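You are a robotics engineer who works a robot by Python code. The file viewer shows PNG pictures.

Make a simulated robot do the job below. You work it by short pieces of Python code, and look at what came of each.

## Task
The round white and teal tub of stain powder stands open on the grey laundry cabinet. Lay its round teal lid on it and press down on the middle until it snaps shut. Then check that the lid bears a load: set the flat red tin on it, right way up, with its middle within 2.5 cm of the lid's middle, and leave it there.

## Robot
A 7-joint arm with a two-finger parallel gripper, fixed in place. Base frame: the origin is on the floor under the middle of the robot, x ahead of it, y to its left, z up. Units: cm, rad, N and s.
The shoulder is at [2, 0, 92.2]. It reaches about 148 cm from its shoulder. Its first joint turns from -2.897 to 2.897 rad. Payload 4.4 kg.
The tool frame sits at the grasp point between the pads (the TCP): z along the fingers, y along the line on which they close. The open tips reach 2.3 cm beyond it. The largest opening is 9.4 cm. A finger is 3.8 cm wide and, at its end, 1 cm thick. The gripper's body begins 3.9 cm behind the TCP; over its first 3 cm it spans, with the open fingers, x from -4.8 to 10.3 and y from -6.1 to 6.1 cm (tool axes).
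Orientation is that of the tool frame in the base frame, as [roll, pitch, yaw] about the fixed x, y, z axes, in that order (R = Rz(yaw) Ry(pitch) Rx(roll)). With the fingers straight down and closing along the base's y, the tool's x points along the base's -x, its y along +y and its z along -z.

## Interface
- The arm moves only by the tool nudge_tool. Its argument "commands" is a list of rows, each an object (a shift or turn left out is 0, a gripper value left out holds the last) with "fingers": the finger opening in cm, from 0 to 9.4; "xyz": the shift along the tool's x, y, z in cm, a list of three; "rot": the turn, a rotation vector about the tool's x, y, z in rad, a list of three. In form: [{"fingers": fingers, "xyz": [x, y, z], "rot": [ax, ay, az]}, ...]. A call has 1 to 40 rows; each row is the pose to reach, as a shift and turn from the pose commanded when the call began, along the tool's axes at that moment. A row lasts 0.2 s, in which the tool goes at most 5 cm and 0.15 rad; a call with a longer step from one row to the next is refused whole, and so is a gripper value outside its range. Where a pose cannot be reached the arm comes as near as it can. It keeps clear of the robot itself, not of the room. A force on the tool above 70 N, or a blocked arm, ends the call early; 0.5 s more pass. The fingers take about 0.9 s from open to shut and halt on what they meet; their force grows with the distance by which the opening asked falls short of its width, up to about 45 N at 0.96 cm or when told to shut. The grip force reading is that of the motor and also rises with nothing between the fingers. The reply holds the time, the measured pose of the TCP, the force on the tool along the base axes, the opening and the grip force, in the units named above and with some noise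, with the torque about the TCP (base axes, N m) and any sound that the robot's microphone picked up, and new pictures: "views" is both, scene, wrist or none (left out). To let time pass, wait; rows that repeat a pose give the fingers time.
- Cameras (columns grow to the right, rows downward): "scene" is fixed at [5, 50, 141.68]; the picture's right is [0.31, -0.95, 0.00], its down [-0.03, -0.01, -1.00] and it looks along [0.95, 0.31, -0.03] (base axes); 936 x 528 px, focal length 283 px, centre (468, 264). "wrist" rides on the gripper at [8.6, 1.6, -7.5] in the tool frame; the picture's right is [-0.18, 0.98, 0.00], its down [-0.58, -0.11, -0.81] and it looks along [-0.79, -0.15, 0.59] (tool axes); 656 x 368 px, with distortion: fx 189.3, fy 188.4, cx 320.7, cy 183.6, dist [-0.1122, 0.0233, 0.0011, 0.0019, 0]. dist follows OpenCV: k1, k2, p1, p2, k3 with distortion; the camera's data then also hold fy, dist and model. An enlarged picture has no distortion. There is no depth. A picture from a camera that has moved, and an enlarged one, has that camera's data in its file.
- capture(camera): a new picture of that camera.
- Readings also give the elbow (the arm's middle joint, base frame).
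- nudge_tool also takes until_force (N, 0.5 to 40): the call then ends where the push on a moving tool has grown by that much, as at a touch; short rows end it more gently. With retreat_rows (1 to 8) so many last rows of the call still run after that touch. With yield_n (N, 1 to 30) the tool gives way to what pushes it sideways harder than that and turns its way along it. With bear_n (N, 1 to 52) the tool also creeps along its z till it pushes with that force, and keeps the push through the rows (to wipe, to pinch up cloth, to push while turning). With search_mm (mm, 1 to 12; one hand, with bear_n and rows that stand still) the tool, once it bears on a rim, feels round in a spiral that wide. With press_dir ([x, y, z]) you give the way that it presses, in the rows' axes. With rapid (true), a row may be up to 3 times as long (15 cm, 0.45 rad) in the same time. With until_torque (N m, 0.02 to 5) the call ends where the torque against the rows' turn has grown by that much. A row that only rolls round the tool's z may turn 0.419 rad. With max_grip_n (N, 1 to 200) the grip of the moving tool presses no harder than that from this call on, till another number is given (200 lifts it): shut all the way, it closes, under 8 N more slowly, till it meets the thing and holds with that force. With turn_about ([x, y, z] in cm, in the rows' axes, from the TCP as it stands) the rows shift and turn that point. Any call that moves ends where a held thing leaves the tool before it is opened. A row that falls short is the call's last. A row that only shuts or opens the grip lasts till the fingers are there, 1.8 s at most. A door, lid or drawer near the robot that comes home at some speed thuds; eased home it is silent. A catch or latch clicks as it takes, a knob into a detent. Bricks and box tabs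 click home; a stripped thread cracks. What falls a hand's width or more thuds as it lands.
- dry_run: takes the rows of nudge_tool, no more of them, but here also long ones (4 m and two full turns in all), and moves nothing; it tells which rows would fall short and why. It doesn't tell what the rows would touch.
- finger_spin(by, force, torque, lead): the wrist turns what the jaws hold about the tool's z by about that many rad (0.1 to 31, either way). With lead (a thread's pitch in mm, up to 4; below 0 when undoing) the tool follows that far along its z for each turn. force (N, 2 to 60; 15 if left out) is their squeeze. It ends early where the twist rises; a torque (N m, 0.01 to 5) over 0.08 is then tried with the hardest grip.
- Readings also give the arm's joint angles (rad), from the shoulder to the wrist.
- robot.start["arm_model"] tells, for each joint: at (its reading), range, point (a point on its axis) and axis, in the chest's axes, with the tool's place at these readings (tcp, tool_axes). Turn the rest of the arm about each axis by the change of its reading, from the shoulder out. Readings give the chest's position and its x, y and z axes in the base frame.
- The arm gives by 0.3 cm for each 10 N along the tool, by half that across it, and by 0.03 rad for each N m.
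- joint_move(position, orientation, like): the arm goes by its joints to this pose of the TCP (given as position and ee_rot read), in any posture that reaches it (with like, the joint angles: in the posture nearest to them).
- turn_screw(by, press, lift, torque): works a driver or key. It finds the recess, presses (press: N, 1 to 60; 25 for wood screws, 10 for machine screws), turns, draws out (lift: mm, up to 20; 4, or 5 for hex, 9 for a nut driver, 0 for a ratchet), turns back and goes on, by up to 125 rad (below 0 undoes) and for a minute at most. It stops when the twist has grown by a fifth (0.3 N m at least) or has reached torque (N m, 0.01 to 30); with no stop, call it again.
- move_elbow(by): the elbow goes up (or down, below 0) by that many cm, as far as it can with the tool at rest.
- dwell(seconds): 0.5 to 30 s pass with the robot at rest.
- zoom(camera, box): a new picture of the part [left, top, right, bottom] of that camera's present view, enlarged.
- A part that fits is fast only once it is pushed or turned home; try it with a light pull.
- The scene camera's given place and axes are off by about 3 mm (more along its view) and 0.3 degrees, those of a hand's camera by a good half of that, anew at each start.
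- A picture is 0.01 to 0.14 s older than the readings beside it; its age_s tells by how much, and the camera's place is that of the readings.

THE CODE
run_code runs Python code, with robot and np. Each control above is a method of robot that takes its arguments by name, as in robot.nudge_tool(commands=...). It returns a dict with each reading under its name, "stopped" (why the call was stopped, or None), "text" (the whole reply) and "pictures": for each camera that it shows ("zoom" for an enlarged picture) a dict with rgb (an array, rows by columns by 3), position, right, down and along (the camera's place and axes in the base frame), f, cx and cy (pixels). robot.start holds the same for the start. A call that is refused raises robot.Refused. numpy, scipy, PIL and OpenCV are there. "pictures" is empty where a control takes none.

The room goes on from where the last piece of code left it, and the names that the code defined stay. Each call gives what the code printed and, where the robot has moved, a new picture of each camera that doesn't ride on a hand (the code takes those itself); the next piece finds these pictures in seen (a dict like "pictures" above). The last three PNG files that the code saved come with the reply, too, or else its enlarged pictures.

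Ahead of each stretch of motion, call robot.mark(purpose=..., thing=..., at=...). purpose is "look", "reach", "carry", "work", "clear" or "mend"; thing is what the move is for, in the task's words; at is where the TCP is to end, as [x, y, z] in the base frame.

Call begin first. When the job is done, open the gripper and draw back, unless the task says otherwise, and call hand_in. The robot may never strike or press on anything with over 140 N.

Request:
begin()

```text
The code runs in /workdir/runs/start0.
time_s: 0.0
position: [64.33, 24.11, 122.0]
ee_rot: [-3.141, 0.0, 3.14]
force: [0.8, -0.3, 0.2]
ft_torque: [-0.01, -0.03, 0.06]
gripper_width: 9.41
grasp_force: 0.0
joint angles: [-0.37, -0.066, 0.204, 1.822, 0.0, 1.182, 0.37]
elbow: [8.79, 2.57, 158.83]
chest position: [0.05, 0.17, 92.22]
chest axes: [[1.0, 0.0, 0.0], [0.0, 1.0, 0.0], [0.0, 0.0, 1.0]]
at 0 s; pictures: scene
```

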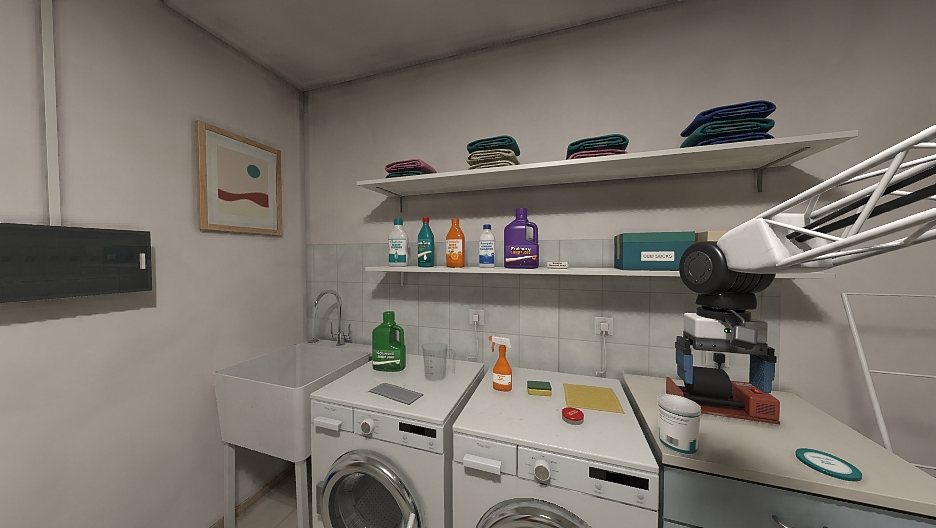

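```python
from PIL import Image
import cv2
print(robot.start.keys())
print(robot.start['arm_model'])
def save(p,n): Image.fromarray(np.asarray(p['rgb']).astype(np.uint8)).save(n)
z1=robot.zoom(camera='scene',box=[630,370,780,470])['pictures']['zoom']
z2=robot.zoom(camera='scene',box=[770,420,900,500])['pictures']['zoom']
w=robot.capture(camera='wrist'); print(w['text'])
w0=w['pictures']['wrist']
save(z1,'z1.png');save(z2,'z2.png');save(w0,'w0.png')
for p in (z1,z2,w0): print({k:(v if k!='rgb' else v.shape) for k,v in p.items()})
```

```text
dict_keys(['stopped', 'text', 'time_s', 'position', 'ee_rot', 'force', 'ft_torque', 'gripper_width', 'grasp_force', 'joint angles', 'elbow', 'chest position', 'chest axes', 'pictures', 'arm_model'])
{'at': [-0.36966, -0.06702, 0.2042, 1.82177, 0.0, 1.18176, 0.37001], 'range': [[-2.86234, 2.86234], [-1.46608, 2.05949], [-0.45379, 1.65806], [0.03491, 2.56563], [-2.86234, 2.86234], [-2.00713, 2.00713], [-3.00197, 3.00197]], 'point': [[2.0, 0.0, -22.19], [2.0, 0.0, 0.0], [-0.11, -0.82, 33.72], [8.72, 2.6, 66.54], [27.68, 9.95, 63.51], [64.3, 24.14, 47.45], [64.31, 24.14, 40.45]], 'axis': [[0.0, 0.0, -1.0], [-0.3612, 0.9325, 0.0], [-0.3612, 0.9325, 0.0], [-0.3612, 0.9325, 0.0], [0.8631, 0.3344, -0.3785], [-0.3612, 0.9325, -0.0001], [0.0009, 0.0003, -1.0]], 'slides': [False, False, False, False, False, False, False], 'tcp': [64.32, 24.14, 29.75], 'tool_axes': [[-1.0, 0.0004, -0.0009], [0.0004, 1.0, 0.0003], [0.0009, 0.0003, -1.0]]}
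taken
{'position': array([  5.  ,  50.  , 141.68]), 'right': array([ 0.3146, -0.9492,  0.    ]), 'down': array([-0.0277, -0.0092, -0.9996]), 'along': array([ 0.9488,  0.3145, -0.0292]), 'f': 1494.8, 'cx': -783.4, 'cy': -559.7, 'age_s': 0.077, 'rgb': (528, 936, 3)}
{'position': array([  5.  ,  50.  , 141.68]), 'right': array([ 0.3146, -0.9492,  0.    ]), 'down': array([-0.0277, -0.0092, -0.9996]), 'along': array([ 0.9488,  0.3145, -0.0292]), 'f': 1868.5, 'cx': -1954.2, 'cy': -1029.6, 'age_s': 0.077, 'rgb': (528, 936, 3)}
{'position': array([ 55.62,  25.83, 129.42]), 'right': array([ 1.846e-01,  9.828e-01, -4.000e-04]), 'down': array([ 0.5807, -0.1087,  0.8068]), 'along': array([ 0.7929, -0.1491, -0.5908]), 'f': 189.3, 'cx': 320.7, 'cy': 183.6, 'fy': 188.4, 'dist': array([-0.1122,  0.0233,  0.0011,  0.0019,  0.    ]), 'model': 'radial', 'age_s': 0.035, 'rgb': (368, 656, 3)}
at 0 s; pictures: z1.png, z2.png, w0.png
```

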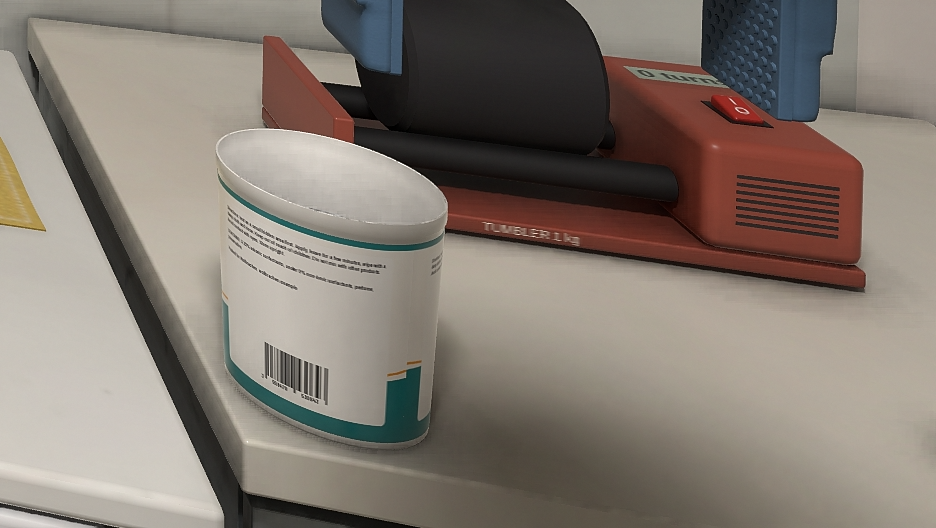

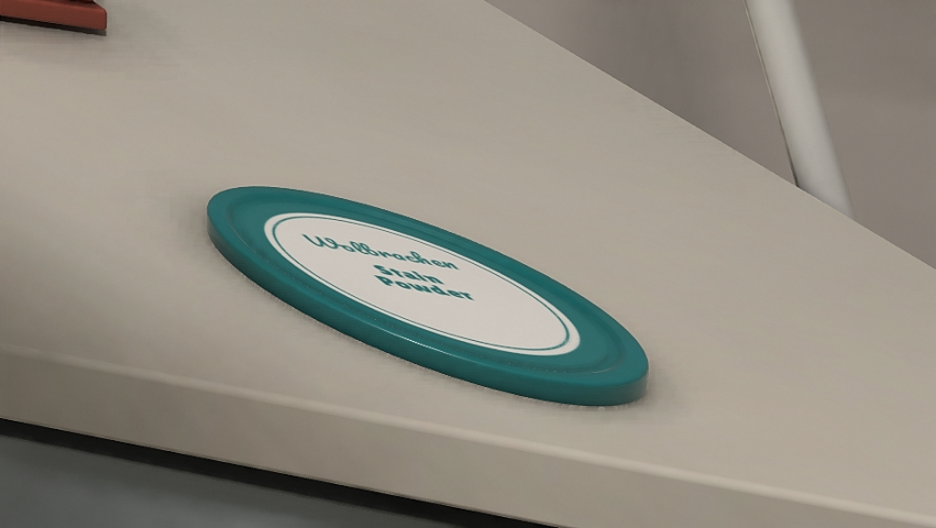

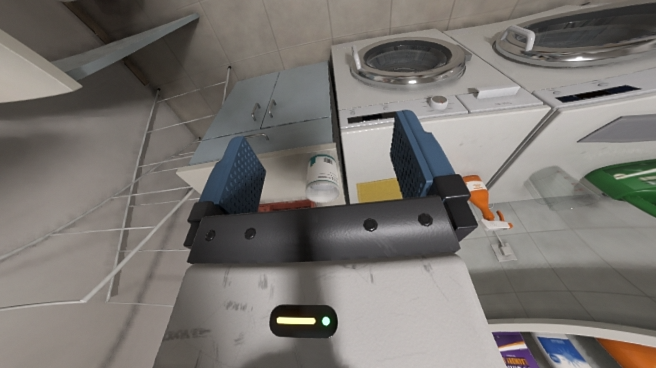

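```python
wz=robot.zoom(camera='wrist',box=[270,140,380,210])['pictures']['zoom']
wz2=robot.zoom(camera='wrist',box=[160,100,400,235])['pictures']['zoom']
z3=robot.zoom(camera='scene',box=[520,370,660,450])['pictures']['zoom']
save(wz,'wz.png');save(wz2,'wz2.png');save(z3,'z3.png')
for p in (wz,wz2,z3): print({k:(v if k!='rgb' else v.shape) for k,v in p.items()})
```

```text
{'position': array([ 55.62,  25.83, 129.42]), 'right': array([ 1.846e-01,  9.828e-01, -4.000e-04]), 'down': array([ 0.5807, -0.1087,  0.8068]), 'along': array([ 0.7929, -0.1491, -0.5908]), 'f': 989.1, 'cx': 305.2, 'cy': 232.8, 'age_s': 0.035, 'rgb': (373, 656, 3)}
{'position': array([ 55.62,  25.83, 129.42]), 'right': array([ 1.846e-01,  9.828e-01, -4.000e-04]), 'down': array([ 0.5807, -0.1087,  0.8068]), 'along': array([ 0.7929, -0.1491, -0.5908]), 'f': 469.7, 'cx': 448.3, 'cy': 232.8, 'age_s': 0.035, 'rgb': (373, 656, 3)}
{'position': array([  5.  ,  50.  , 141.68]), 'right': array([ 0.3146, -0.9492,  0.    ]), 'down': array([-0.0277, -0.0092, -0.9996]), 'along': array([ 0.9488,  0.3145, -0.0292]), 'f': 1868.5, 'cx': -337.2, 'cy': -699.6, 'age_s': 0.077, 'rgb': (528, 936, 3)}
at 0 s; pictures: wz.png, wz2.png, z3.png
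```

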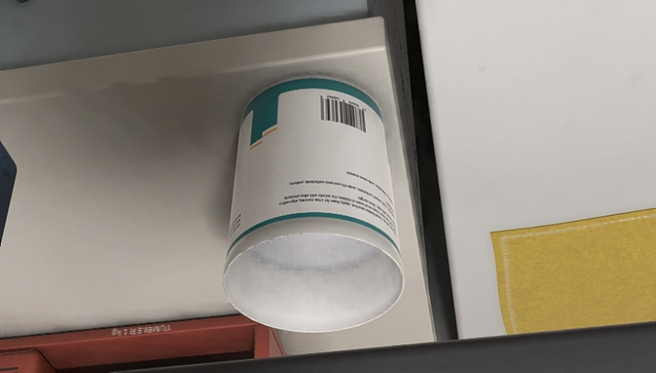

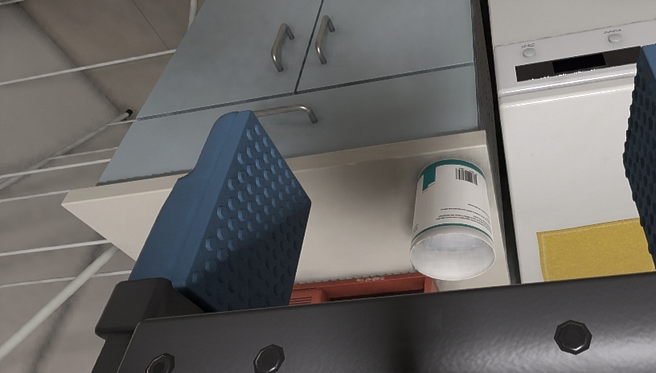

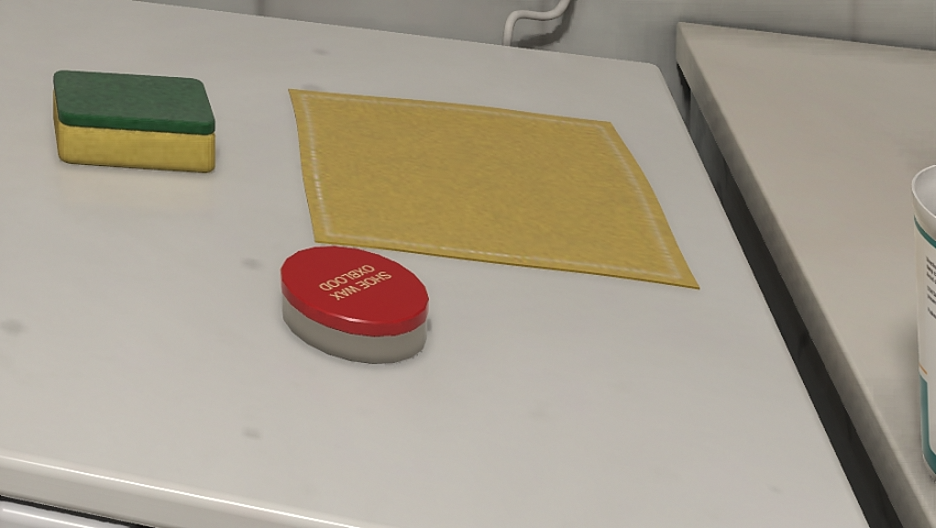

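```python
from scipy.optimize import least_squares
from scipy.spatial.transform import Rotation as Rot
np.set_printoptions(precision=3,suppress=True)
def ray(p,u,v):
    if 'dist' in p and p['dist'] is not None:
        K=np.array([[p['f'],0,p['cx']],[0,p['fy'],p['cy']],[0,0,1]])
        x,y=cv2.undistortPointsIter(np.array([[[u,v]]],float),K,np.array(p['dist']),None,None,(3,100,1e-9))[0,0]
    else: x,y=(u-p['cx'])/p['f'],(v-p['cy'])/p['f']
    d=x*p['right']+y*p['down']+p['along']; return np.array(p['position'],float),d/np.linalg.norm(d)
def onz(p,u,v,z):
    o,d=ray(p,u,v); return o+d*(z-o[2])/d[2]
def tri(*obs):
    A=np.zeros((3,3));b=np.zeros(3);R=[ray(*o) for o in obs]
    for o,d in R:
        M=np.eye(3)-np.outer(d,d);A+=M;b+=M@o
    X=np.linalg.solve(A,b)
    return X,[round(float(np.linalg.norm(np.cross(X-o,d))),2) for o,d in R]
def proj(p,X):
    X=np.atleast_2d(X)-p['position']
    x=X@p['right']/(X@p['along']);y=X@p['down']/(X@p['along'])
    if 'dist' in p and p['dist'] is not None:
        k1,k2,p1,p2,k3=p['dist'];r2=x*x+y*y;s=1+k1*r2+k2*r2**2
        x,y=x*s+2*p1*x*y+p2*(r2+2*x*x),y*s+p1*(r2+2*y*y)+2*p2*x*y
        return np.c_[x*p['f']+p['cx'],y*p['fy']+p['cy']]
    return np.c_[x*p['f']+p['cx'],y*p['f']+p['cy']]
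print('corner top',tri((z1,243,443),(wz,385,48)))
print('corner bot',tri((z1,243,490),(wz,383,17)))
print('cloth',tri((z3,699,288),(wz,490,232)))
def fitc(obs,x0,fixz=None):
    def res(x):
        z=x[3] if fixz is None else fixz
        return [np.linalg.norm(onz(p,u,v,z)[:2]-x[:2])-x[2] for p,pts in obs for u,v in pts]
    r=least_squares(res,x0 if fixz is None else x0[:3]);return r.x,np.abs(r.fun).max()
rim1=[(216,148),(225,134),(255,128),(300,132),(350,143),(400,163),(435,186),(447,207),(435,221),(400,225),(350,220),(300,206),(250,184),(224,164)]
rimw=[(223,280),(235,256),(270,239),(315,233),(360,239),(392,257),(404,282),(390,307),(355,326),(312,332),(265,325),(235,305)]
print(fitc([(z1,rim1),(wz,rimw)],[100,15,5,100]))
lidp=[(207,209),(218,193),(250,186),(300,189),(400,209),(500,249),(580,294),(635,342),(648,368),(635,384),(590,391),(520,381),(450,361),(370,329),(290,286),(230,240)]
for z in (86,88,90,92): print(z,fitc([(z2,lidp)],[100,-15,5,100],z))
```

```text
corner top (array([96.384, 22.792, 86.023]), [0.19, 0.19])
corner bot (array([96.119, 22.822, 83.634]), [0.18, 0.18])
cloth (array([116.499,  28.297,  85.732]), [0.14, 0.14])
(array([101.937,  17.403,   5.131,  98.623]), np.float64(0.2536939944053085))
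86 (array([106.387, -18.434,   5.726]), np.float64(0.4504525752062376))
88 (array([102.745, -15.976,   5.52 ]), np.float64(0.43427212706531826))
90 (array([ 99.103, -13.518,   5.315]), np.float64(0.41809162455862925))
92 (array([ 95.461, -11.06 ,   5.109]), np.float64(0.4019116815184631))
at 0 s; pictures: none, as the robot has not moved
```

```python
def crop(p,box,s,n):
    im=Image.fromarray(np.asarray(p['rgb']).astype(np.uint8)).crop(box)
    im.resize((im.width*s,im.height*s),Image.BICUBIC).save(n)
ims=[robot.zoom(camera='scene',box=[770,420,900,500])['pictures']['zoom'] for i in range(4)]
z2=dict(ims[0]); z2['rgb']=np.mean([i['rgb'] for i in ims],0)
a=z2['rgb'].astype(float)
m=((a[...,1]-a[...,0])>8).astype(np.uint8); m[:150]=0;m[415:]=0;m[:,:180]=0;m[:,680:]=0
cs,_=cv2.findContours(m,cv2.RETR_EXTERNAL,cv2.CHAIN_APPROX_NONE); c_lid=max(cs,key=cv2.contourArea)[:,0,:].astype(float)
th=np.linspace(0,2*np.pi,180,endpoint=False)
def circ(x,y,r,z): return np.c_[x+r*np.cos(th),y+r*np.sin(th),np.full_like(th,z)]
def sil(p,x,y,r,z0,z1_):
    P=proj(p,np.r_[circ(x,y,r,z0),circ(x,y,r,z1_)]); 
    from scipy.spatial import ConvexHull
    return ConvexHull(P).equations
def sres(p,pts,*a):
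    E=sil(p,*a); return (pts@E[:,:2].T+E[:,2]).max(1)
for z in (85.5,86,86.5):
    r=least_squares(lambda x:sres(z2,c_lid,x[0],x[1],x[2],z,z+x[3]),[105,-17.5,5.5,0.8]);print(z,r.x,r.fun.std())
g=dict(z2);g['rgb']=np.clip((a/255)**0.7*255,0,255)
crop(g,(190,170,670,420),3,'c1.png')
crop(z1,(200,110,470,280),4,'c2.png')
for uv in [(0,350),(468,432),(936,510)]: print(onz(z2,*uv,86))
for uv in [(243,443),(500,484)]: print(onz(z1,*uv,86))
for uv in [(385,48),(0,100)]: print(onz(wz,*uv,86))
print(onz(wz2,61,204,86))
```

```text
85.5 [105.898 -18.019   5.483   0.868] 0.544892949793757
86 [105.    -17.413   5.434   0.86 ] 0.5448929480591375
86.5 [104.102 -16.808   5.385   0.853] 0.5448929494211989
[96.249  0.287 86.   ]
[ 96.639 -13.372  86.   ]
[ 97.225 -25.818  86.   ]
[96.211 22.671 86.   ]
[96.855 11.186 86.   ]
[96.565 22.932 86.   ]
[96.491 -1.363 86.   ]
[ 96.675 -38.819  86.   ]
at 0 s; pictures: c1.png, c2.png
```

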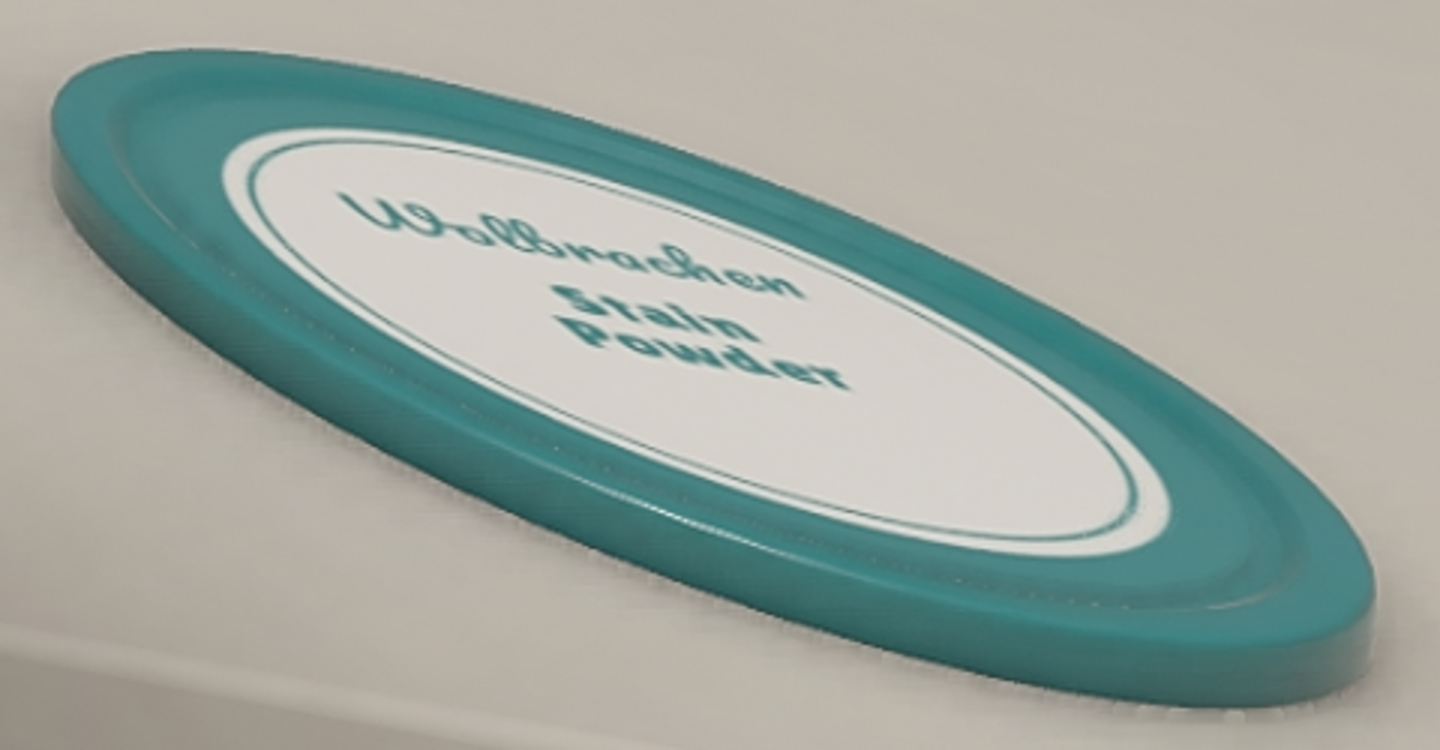

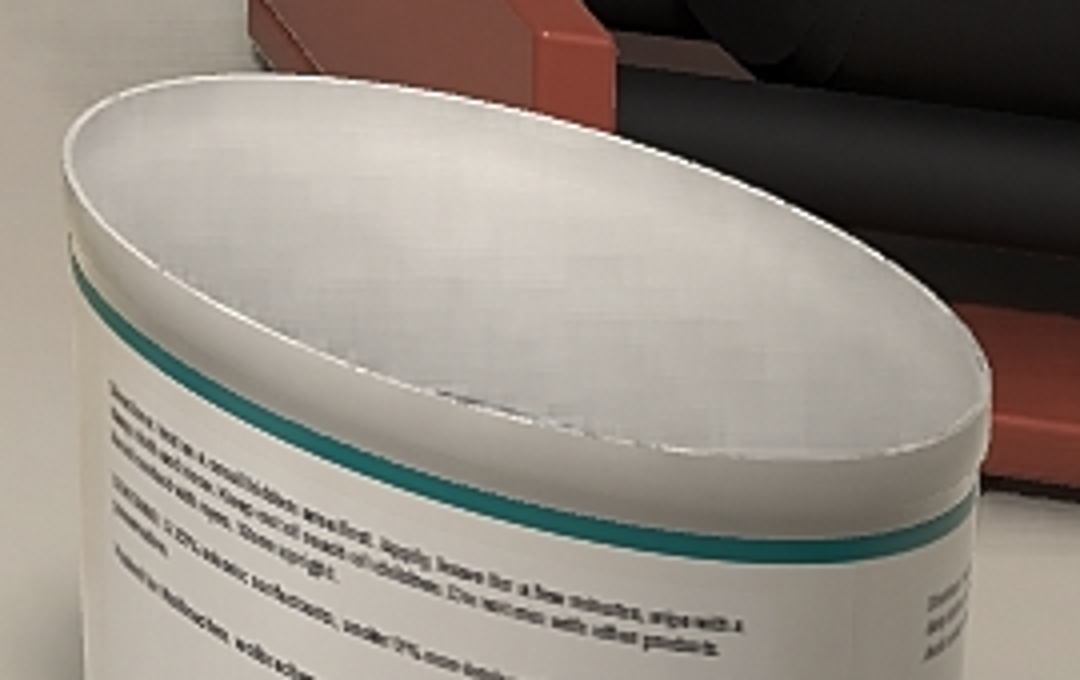

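```python
zf=robot.zoom(camera='scene',box=[655,300,795,405])['pictures']['zoom'];save(zf,'zf.png')
wf=robot.zoom(camera='wrist',box=[170,90,490,270])['pictures']['zoom'];save(wf,'wf.png')
print({k:(v if k!='rgb' else v.shape) for k,v in wf.items()})
zc=robot.zoom(camera='scene',box=[640,360,936,528])['pictures']['zoom'];save(zc,'zc.png')
tinp=[(280,274),(292,254),(325,246),(370,253),(405,268),(428,295),(426,310),(405,322),(365,324),(320,312),(292,294)]
for z in (87.5,88,88.5): print(z,fitc([(z3,tinp)],[110,40,4,0],z))
tinb=[(284,318),(300,337),(330,354),(375,363),(410,358),(424,345)]
print(fitc([(z3,tinb)],[110,40,4,0],85.4))
```

```text
{'position': array([ 55.62,  25.83, 129.42]), 'right': array([ 0.185,  0.983, -0.   ]), 'down': array([ 0.581, -0.109,  0.807]), 'along': array([ 0.793, -0.149, -0.591]), 'f': 348.6, 'cx': 308.8, 'cy': 194.9, 'age_s': 0.035, 'rgb': (373, 656, 3)}
87.5 (array([107.459,  45.986,   3.662]), np.float64(0.06596610729181585))
88 (array([106.513,  46.023,   3.628]), np.float64(0.06535733498371643))
88.5 (array([105.568,  46.06 ,   3.594]), np.float64(0.06474857096800024))
(array([107.532,  45.948,   3.495]), np.float64(0.03541200686487311))
at 0 s; pictures: zf.png, wf.png, zc.png
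```

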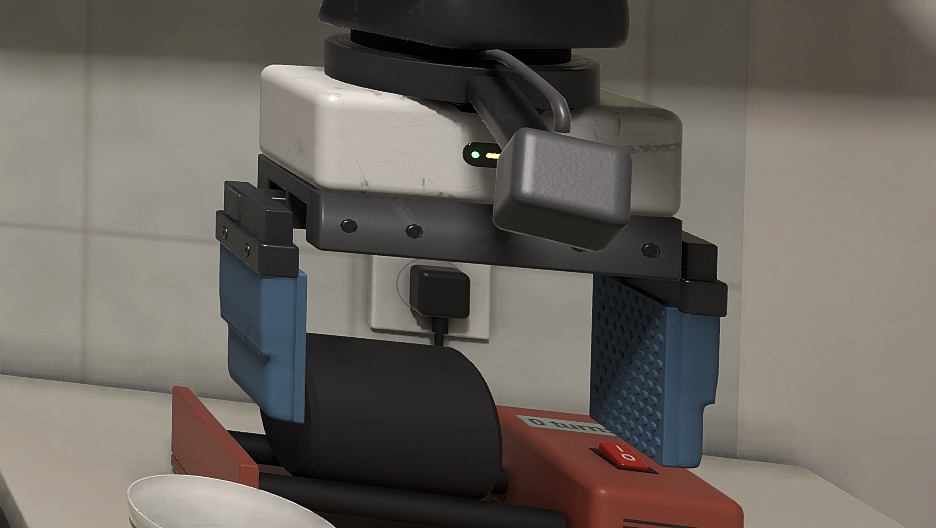

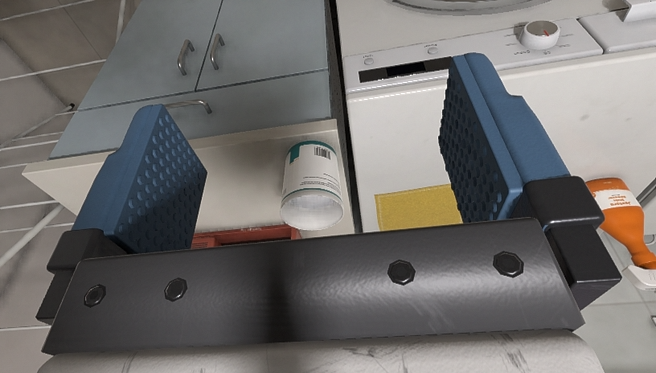

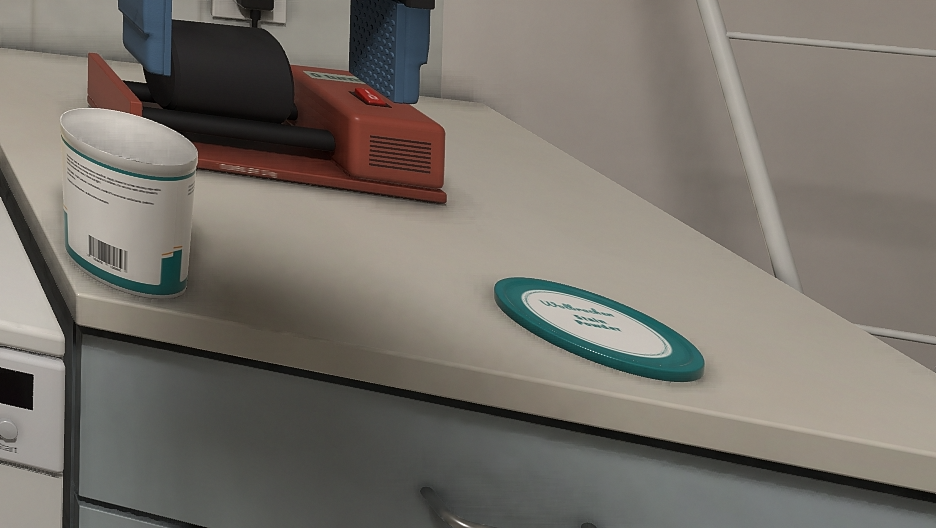

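```python
from scipy.spatial.transform import Slerp
from scipy.interpolate import PchipInterpolator
S={'r':robot.start}
def pose(): r=S['r']; return np.array(r['position'],float),Rot.from_euler('xyz',r['ee_rot'])
def Rp(deg,yaw=0):
    t=np.radians(deg); z=np.array([np.cos(t),0,-np.sin(t)]);x=np.array([0,1.,0])
    return Rot.from_euler('z',yaw,degrees=True)*Rot.from_matrix(np.c_[x,np.cross(z,x),z])
def row(p,R,f=None):
    p0,R0=pose(); d={'xyz':[float(v) for v in R0.inv().apply(np.array(p)-p0)],'rot':[float(v) for v in (R0.inv()*R).as_rotvec()]}
    if f is not None: d['fingers']=float(f)
    return d
def path(wps,v=4.2,w=0.125,nmin=3):
    # wps: [(pos,R)], smooth curve through them with eased ends
    p0,R0=pose(); P=np.array([p0]+[np.array(q[0],float) for q in wps]); Rs=[R0]+[q[1] for q in wps]
    L=np.r_[0,np.cumsum([max(np.linalg.norm(P[i+1]-P[i])/v,(Rs[i].inv()*Rs[i+1]).magnitude()/w,1e-3) for i in range(len(wps))])]
    fp=PchipInterpolator(L,P); fr=Slerp(L,Rot.concatenate(Rs))
    s=np.linspace(0,L[-1],600); pp=fp(s); rr=fr(s)
    c=np.r_[0,np.cumsum(np.maximum(np.linalg.norm(np.diff(pp,axis=0),axis=1)/v,(rr[:-1].inv()*rr[1:]).magnitude()/w)+1e-9)]
    n=max(nmin,int(np.ceil(c[-1]))+2)
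    sp=np.array([min(1,(i+1)/3,(n-i)/3) for i in range(n)]); u=np.cumsum(sp)/sp.sum()*c[-1]
    ss=np.clip(np.interp(u,c,s),0,L[-1])
    return [(fp(x),fr(x)) for x in ss]
def go(wps,f=None,v=4.2,w=0.125,fat=0,hold=0,**k):
    pl=path(wps,v,w); pl+= [pl[-1]]*hold
    rows=[row(p,R,f if i>=fat*len(pl) else None) for i,(p,R) in enumerate(pl)]
    return nud(rows,**k)
def nud(rows,**k):
    r=robot.nudge_tool(commands=rows,**k); S['r']=r; print(len(rows),'rows\n',r['text'].split('chest position')[0]); 
    extra={k:v for k,v in r.items() if k not in robot.start or k=='stopped'}; print(extra); return r
seq=[((110,-17.4,98),Rp(80)),((114,-17.4,89),Rp(80)),((107,-17.4,89),Rp(80)),((95,-17.4,95),Rp(45)),((89,-17.4,86.5),Rp(0)),((93,-17.4,86.5),Rp(0)),((92,-12,100),Rp(0)),((95,17.4,103),Rp(10))]
print(robot.dry_run(commands=[row(*q) for q in seq])['text'])
```

```text
would fall short: row 8 (row 8: joint 3, 5 at its end (1 is at the shoulder); short by 27.4 cm and 0.175 rad; another posture of the arm reaches the last pose)
at 0 s; pictures: scene
```

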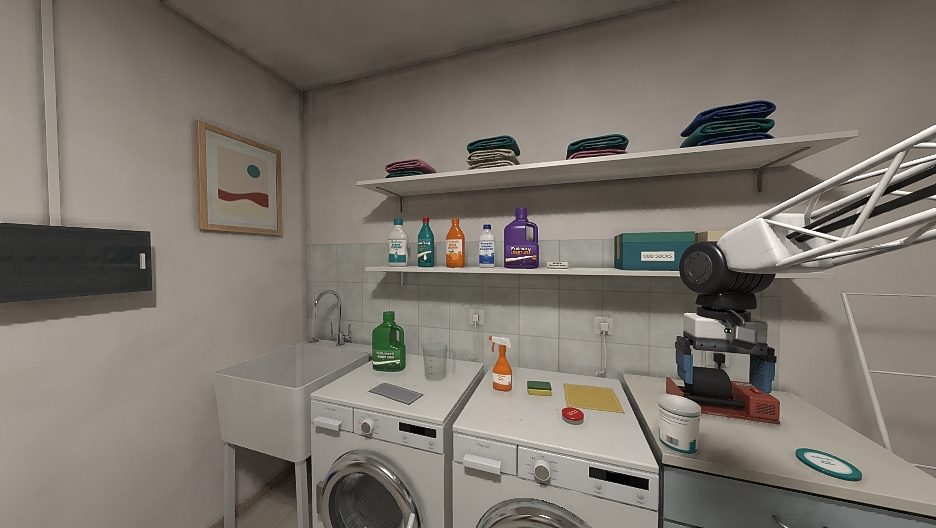

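```python
def az(p): return np.degrees(np.arctan2(p[1],p[0]-2))
def Q(p,deg): return (np.array(p,float),Rp(deg,az(p)))
def pol(r,a,z): return np.array([2+r*np.cos(np.radians(a)),r*np.sin(np.radians(a)),z])
aL=az((105,-17.4));aT=az((102,17.4));print(aL,aT)
seq=[Q(pol(110,aL,98),80),Q(pol(113,aL,89),80),Q(pol(106,aL,89),80),Q(pol(96,aL,94),45),Q(pol(88,aL,86.5),0),Q(pol(92,aL,86.5),0),Q(pol(92,aL+5,100),0),Q(pol(95,aT,103),10),Q(pol(90,aT,103),10),Q(pol(101,aT,106),90),Q((107,46,100),90),Q((107,46,88),90)]
for n in (5,8,12): print(robot.dry_run(commands=[row(*q) for q in seq[:n]])['text'])
AM=robot.start['arm_model']
def fk(q):
    T=np.eye(4);pts=[]
    for i in range(7):
        a=np.array(AM['axis'][i]);p=np.array(AM['point'][i]);R=Rot.from_rotvec(a*(q[i]-AM['at'][i])).as_matrix()
        pts.append((T@np.r_[p,1])[:3]+[0,0,92.2])
        M=np.eye(4);M[:3,:3]=R;M[:3,3]=p-R@p;T=T@M
    return (T@np.r_[AM['tcp'],1])[:3]+[0,0,92.2],Rot.from_matrix(T[:3,:3]@np.array(AM['tool_axes']).T),np.array(pts)
def ik(p,R,q0):
    def f(q):
        a,b,_=fk(q);return np.r_[a-p,30*(b*R.inv()).as_rotvec(),0.05*(q-q0)]
    return least_squares(f,q0).x
q=np.array(robot.start['joint angles'])
for s in seq: q=ik(*s,q);print(q)
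```

```text
-9.58856388494378 9.870642846137796
every row is in reach
every row is in reach
would fall short: row 10, 11, 12 (row 10: the arm can't take that pose from this posture; short by 7.2 cm and 0.925 rad; another posture of the arm reaches the last pose)
[0.167 0.654 0.171 1.2   0.    0.943 1.571]
[0.167 0.751 0.188 1.147 0.    0.881 1.571]
[0.167 0.626 0.24  1.307 0.    0.794 1.571]
[0.167 0.304 0.402 1.647 0.003 0.004 1.568]
[ 0.167  0.251  0.7    1.74   0.    -1.121  1.571]
[ 0.167  0.3    0.677  1.677  0.    -1.083  1.571]
[ 0.08   0.166  0.598  1.724  0.    -0.917  1.571]
[-0.172  0.172  0.528  1.688  0.    -0.642  1.571]
[-0.172  0.102  0.548  1.773  0.    -0.677  1.571]
[-0.172  0.494  0.221  1.269  0.     1.158  1.571]
[-0.413  0.785  0.14   0.963  0.     1.253  1.571]
[-0.413  0.828  0.197  0.996  0.     1.121  1.571]
at 0 s; pictures: scene
```

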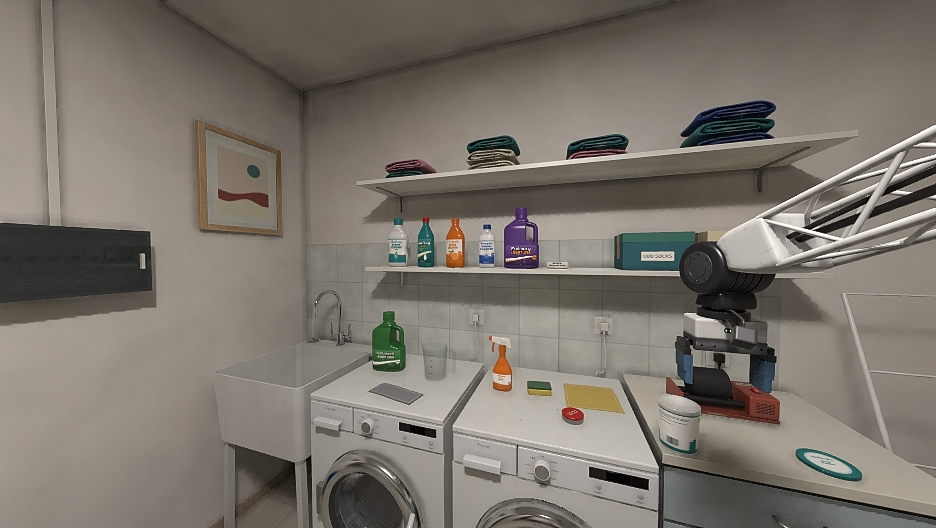

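```python
t=Q(pol(110,aL,95),80)
robot.mark(purpose='reach',thing='round teal lid',at=[float(v) for v in pol(113,aL,89)])
rows=[row(p,R,4.0) for p,R in path([t])]
d=robot.dry_run(commands=rows)['text'];print(d)
if 'every row' in d:
    r=nud(rows)
    w1=robot.capture(camera='wrist')['pictures']['wrist'];crop(w1,(0,0,656,368),2,'w1.png')
```

```text
every row is in reach
19 rows
 time_s: 4.3
position: [110.49, -18.26, 95.06]
ee_rot: [2.969, -0.003, 1.402]
force: [-0.3, 1.0, 1.0]
ft_torque: [0.01, 0.0, 0.02]
gripper_width: 3.97
grasp_force: 0.0
joint angles: [0.166, 0.648, 0.229, 1.18, 0.002, 0.915, 1.573]
elbow: [50.66, -8.42, 136.85]
joints allow a turn about the tool's z of: [1.396, -4.538]

{'stopped': None, "joints allow a turn about the tool's z of": [1.396, -4.538]}
at 4 s; pictures: scene, w1.png
```

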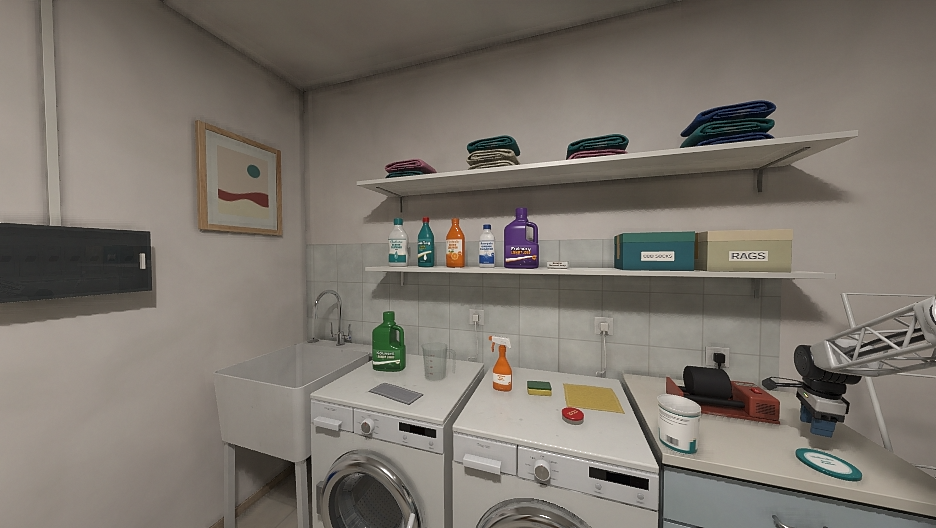

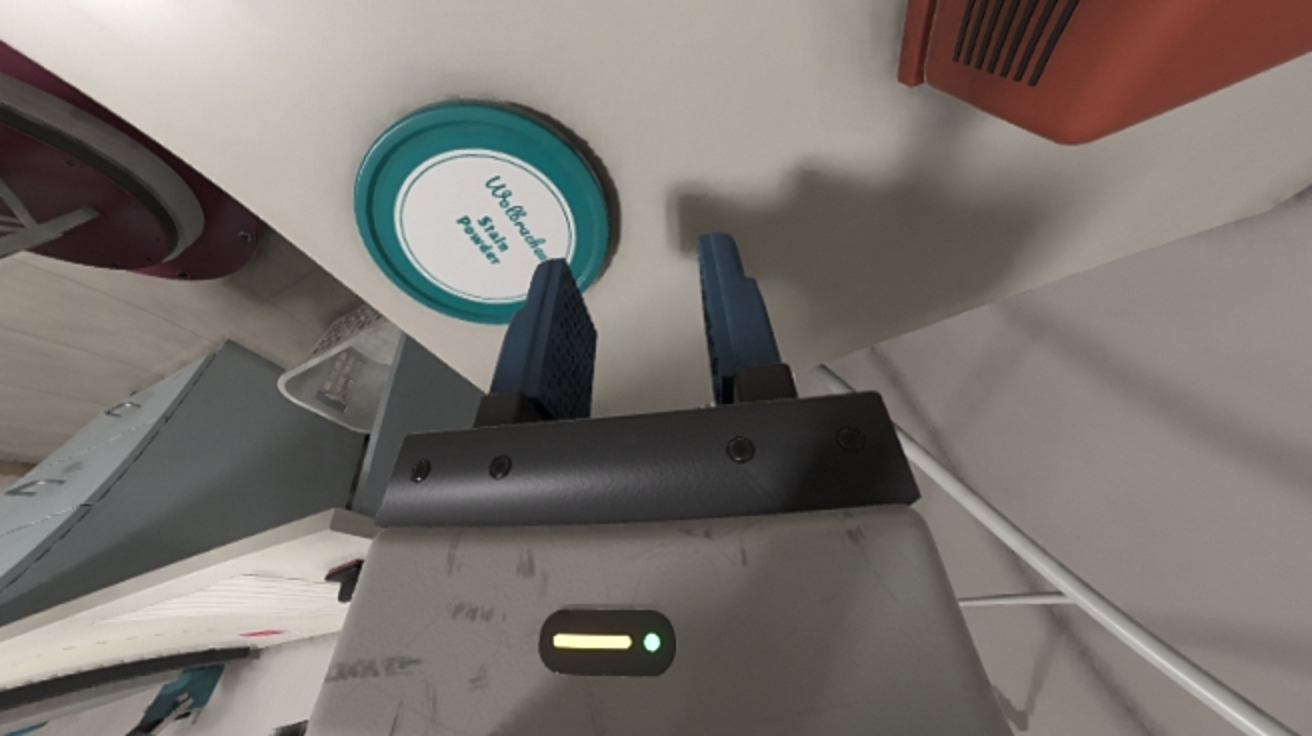

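```python
def zm(cam,box,n=3):
    ims=[robot.zoom(camera=cam,box=box)['pictures']['zoom'] for i in range(n)]
    z=dict(ims[0])
    for k in ('rgb','position','right','down','along'): z[k]=np.mean([i[k] for i in ims],0)
    return z
wl=zm('wrist',[150,35,380,170]);save(wl,'wl.png')
sl=zm('scene',[770,405,900,490]);save(sl,'sl.png')
def tealc(p,thr=10):
    a=p['rgb'].astype(float); m=(((a[...,1]-a[...,0])>thr)&(a[...,2]-a[...,1]<6)).astype(np.uint8)
    m=cv2.morphologyEx(m,cv2.MORPH_OPEN,np.ones((3,3)))
    cs,_=cv2.findContours(m,cv2.RETR_EXTERNAL,cv2.CHAIN_APPROX_NONE); return max(cs,key=len)[:,0,:].astype(float)
from scipy.spatial import ConvexHull
def hullpts(c,t=1.5):
    E=ConvexHull(c).equations; return c[(c@E[:,:2].T+E[:,2]).max(1)>-t]
c_w=hullpts(tealc(wl,15));print(len(c_w))
for z in (85,85.5,86,86.5):
    r=least_squares(lambda x:sres(wl,c_w,x[0],x[1],x[2],z,z+0.87),[105,-17.5,5.5],loss='soft_l1');print(z,r.x,r.fun.std(),[onz(w1,u/2-.25,v/2-.25,z)[:2] for u,v in [(0,40),(255,220),(480,390)]])
```

```text
789
85 [104.304 -17.51    5.812] 1.4458627119833718 [array([95.575, -5.898]), array([ 95.276, -11.732]), array([ 95.455, -27.928])]
85.5 [104.537 -17.282   5.638] 1.5053823941186142 [array([96.046, -6.008]), array([ 95.755, -11.677]), array([ 95.93 , -27.415])]
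86 [104.769 -17.054   5.464] 1.5689083117872238 [array([96.517, -6.117]), array([ 96.235, -11.621]), array([ 96.404, -26.901])]
86.5 [105.002 -16.826   5.289] 1.636779522730199 [array([96.988, -6.227]), array([ 96.714, -11.566]), array([ 96.878, -26.388])]
at 4 s; pictures: wl.png, sl.png
```

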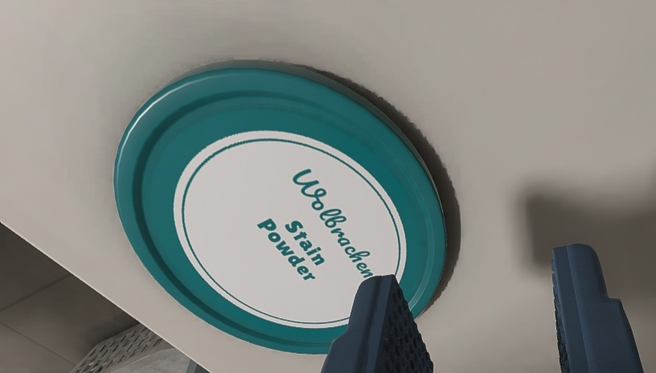

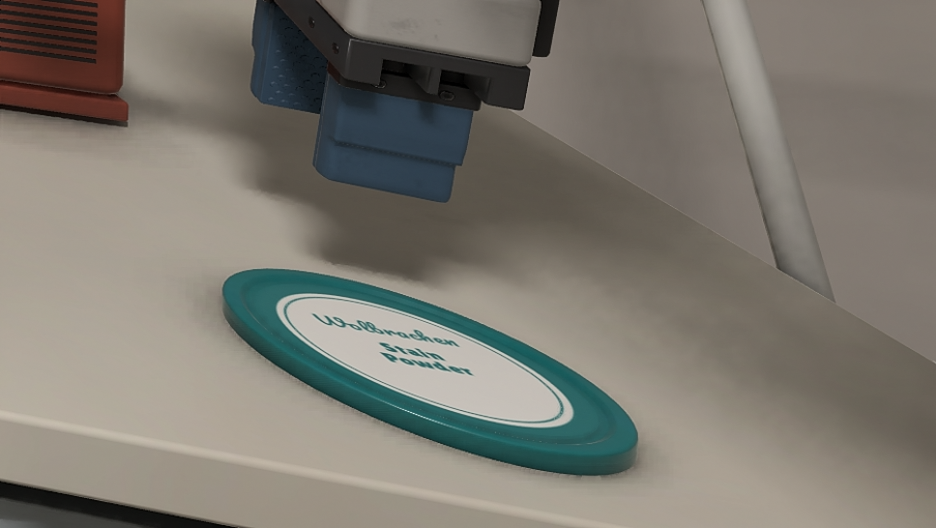

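```python
aL=az((104.8,-17.1)); rL=np.hypot(102.8,17.1)
R80=Rp(80,aL); tip=np.array([0,-3.0,2.3])
def T(r,z): return (pol(r,aL,z)-R80.apply(tip),R80)
a=T(rL+6.5,86.3)
robot.mark(purpose='reach',thing='round teal lid',at=[float(v) for v in a[0]])
r=go([T(rL+6.3,89),a],v=2.0)
print(pose()[0]+pose()[1].apply(tip))
if r['stopped'] is None and abs(r['force'][2])<3:
    b=T(103.9,86.3)
    robot.mark(purpose='work',thing='round teal lid',at=[float(v) for v in b[0]])
    r=go([b],v=0.7)
w2=robot.capture(camera='wrist')['pictures']['wrist'];crop(w2,(0,0,656,368),2,'w2.png')
s2=zm('scene',[770,420,900,505]);save(s2,'s2.png')
```

```text
6 rows
 time_s: 6.1
position: [113.96, -18.46, 89.0]
ee_rot: [2.967, 0.005, 1.41]
force: [1.0, 0.7, -0.7]
ft_torque: [0.0, -0.01, 0.0]
gripper_width: 3.97
grasp_force: 0.1
joint angles: [0.162, 0.737, 0.23, 1.11, -0.007, 0.89, 1.571]
elbow: [54.28, -8.89, 132.31]
joints allow a turn about the tool's z of: [1.396, -4.538]

{'stopped': None, "joints allow a turn about the tool's z of": [1.396, -4.538]}
[111.436 -18.065  86.214]
13 rows
 time_s: 9.1
position: [106.88, -17.53, 89.06]
ee_rot: [2.964, -0.001, 1.403]
force: [0.3, 0.3, 1.1]
ft_torque: [0.02, 0.0, 0.03]
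gripper_width: 3.97
grasp_force: 0.1
joint angles: [0.166, 0.606, 0.291, 1.267, 0.002, 0.799, 1.569]
elbow: [49.92, -7.95, 137.68]
joints allow a turn about the tool's z of: [1.396, -4.538]

{'stopped': None, "joints allow a turn about the tool's z of": [1.396, -4.538]}
at 9 s; pictures: scene, w2.png, s2.png
```

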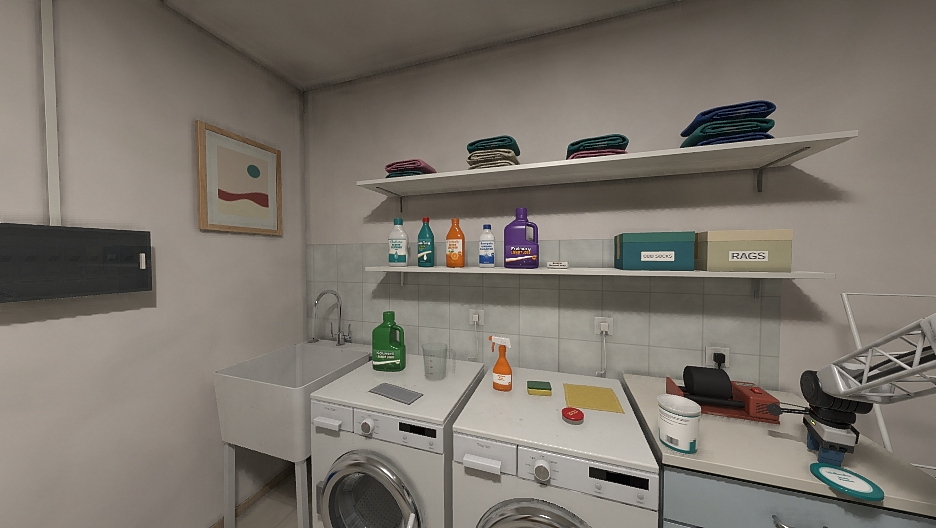

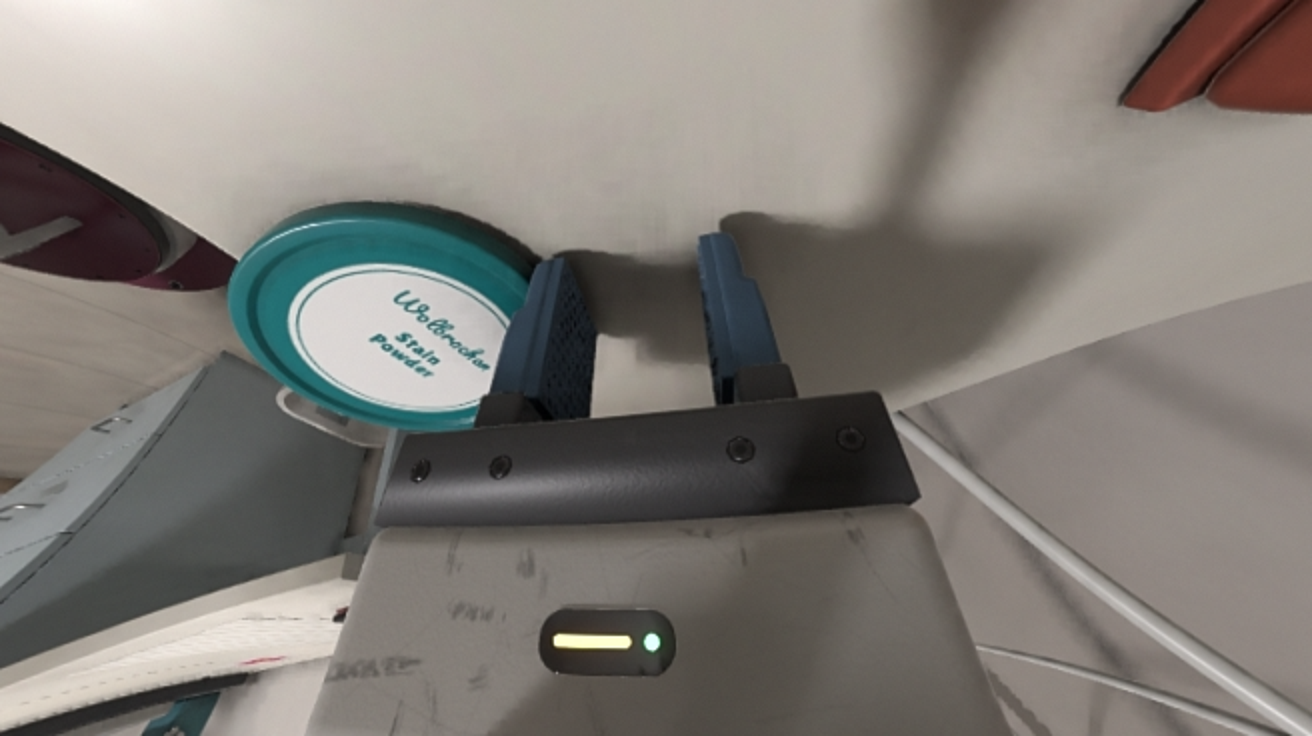

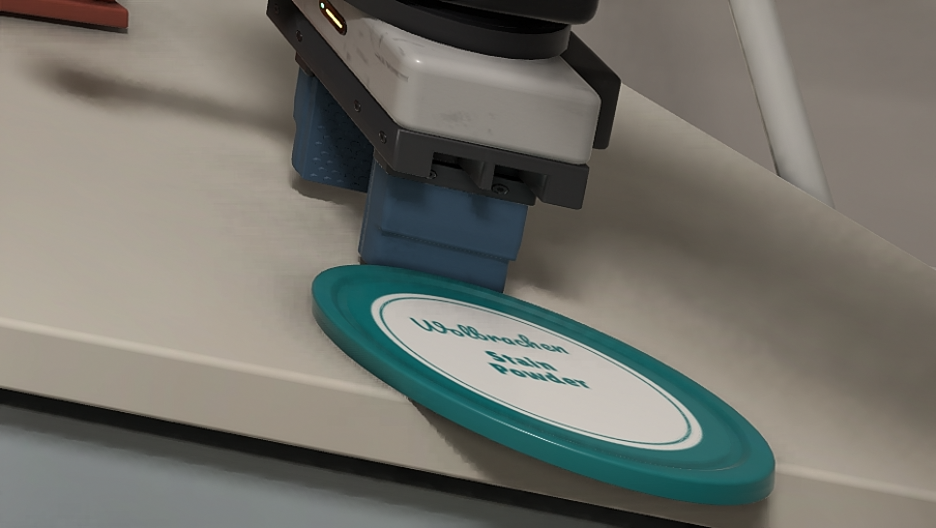

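```python
wl2=zm('wrist',[90,80,300,225]);save(wl2,'wl2.png')
c_w=hullpts(tealc(wl2,15));
c_w=c_w[c_w[:,0]<440]
for z in (85.8,86,86.2):
    r=least_squares(lambda x:sres(wl2,c_w,x[0],x[1],x[2],z,z+0.87),[99,-16,5.5],loss='soft_l1');print(z,r.x,r.fun.std(),[onz(w2,u/2-.25,v/2-.25,z)[:2] for u,v in [(0,122),(235,258)]])
c_s=hullpts(tealc(s2,12))
r=least_squares(lambda x:sres(s2,c_s,x[0],x[1],x[2],86,86.87),[99,-16,5.5],loss='soft_l1');print('scene',r.x,r.fun.std())
wps=[Q(pol(106.3,aL,91.5),78),Q(pol(98,aL,94),52),Q(pol(90,aL,91.5),22),Q(pol(88.8,aL,86.45),0)]
pl=path(wps)
for p,R in pl:
    o=[p+R.apply(v) for v in ([0,-3,2.3],[0,-6.1,-3.9],[0,-6.5,-10])]
    print([(round(float(np.hypot(a[0]-2,a[1])),1),round(float(a[2]),1)) for a in o])
rows=[row(p,R) for p,R in pl]
print(robot.dry_run(commands=rows)['text'])
```

```text
85.8 [ 98.283 -16.32    5.623] 1.318174834105367 [array([96.292, -7.183]), array([ 96.296, -10.76 ])]
86 [ 98.476 -16.173   5.506] 1.3544702806523286 [array([96.513, -7.215]), array([ 96.517, -10.728])]
86.2 [ 98.669 -16.026   5.389] 1.3941243581164608 [array([96.734, -7.248]), array([ 96.738, -10.695])]
scene [ 98.772 -16.564   5.431] 0.6432242778460272
[(103.8, 87.6), (99.6, 93.1), (98.0, 99.0)]
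[(103.8, 89.0), (99.2, 94.2), (97.3, 100.0)]
[(102.4, 89.8), (97.3, 94.4), (94.7, 99.9)]
[(100.1, 90.2), (94.4, 94.2), (91.2, 99.4)]
[(97.8, 90.4), (91.7, 93.6), (87.8, 98.4)]
[(96.1, 90.2), (89.6, 92.7), (85.2, 97.0)]
[(94.3, 89.8), (87.6, 91.5), (82.7, 95.2)]
[(92.6, 89.2), (85.8, 90.1), (80.5, 93.2)]
[(91.4, 88.4), (84.5, 88.5), (78.9, 91.0)]
[(91.0, 87.7), (84.1, 87.0), (78.2, 88.7)]
[(90.9, 86.6), (84.1, 85.0), (78.1, 86.1)]
[(90.9, 85.1), (84.3, 82.8), (78.2, 83.1)]
[(91.0, 84.0), (84.7, 81.2), (78.6, 81.0)]
[(91.1, 83.5), (84.9, 80.4), (78.8, 80.0)]
every row is in reach
at 9 s; pictures: scene, wl2.png
```

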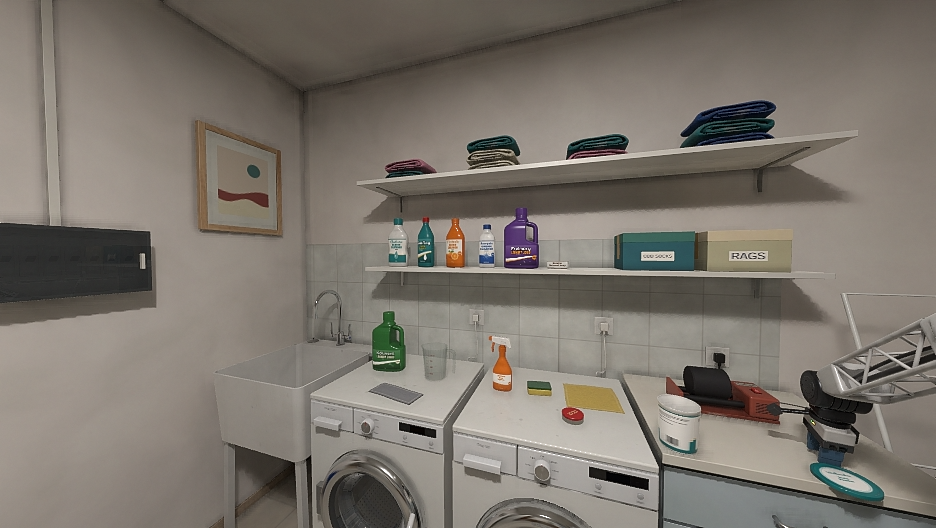

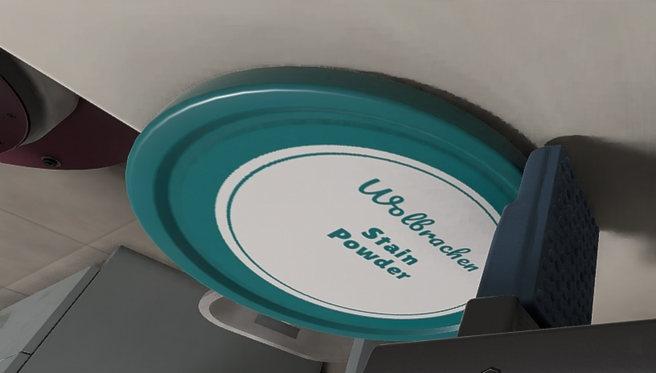

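```python
wps=[Q(pol(106.9,aL,91),79),Q(pol(98,aL,94),52),Q(pol(89.6,aL,91.5),22),Q(pol(88.4,aL,86.5),0)]
rows=[row(p,R) for p,R in path(wps,3.5,0.11)]
d=robot.dry_run(commands=rows)['text'];print(d)
if 'every row' in d:
    robot.mark(purpose='reach',thing='round teal lid',at=[float(v) for v in pol(91.4,aL,86.5)])
    r=nud(rows)
    w3=robot.capture(camera='wrist')['pictures']['wrist'];crop(w3,(0,0,656,368),2,'w3.png')
    s3=zm('scene',[790,430,936,528]);save(s3,'s3.png')
```

```text
every row is in reach
16 rows
 time_s: 12.7
position: [89.15, -14.47, 86.42]
ee_rot: [1.572, -0.004, 1.408]
force: [0.3, 0.4, -0.8]
ft_torque: [0.0, -0.02, -0.04]
gripper_width: 3.97
grasp_force: 0.0
joint angles: [0.166, 0.265, 0.682, 1.745, -0.003, -1.122, 1.574]
elbow: [40.42, -6.51, 140.68]
joints allow a turn about the tool's z of: [1.396, -4.538]

{'stopped': None, "joints allow a turn about the tool's z of": [1.396, -4.538]}
at 13 s; pictures: scene, w3.png, s3.png
```

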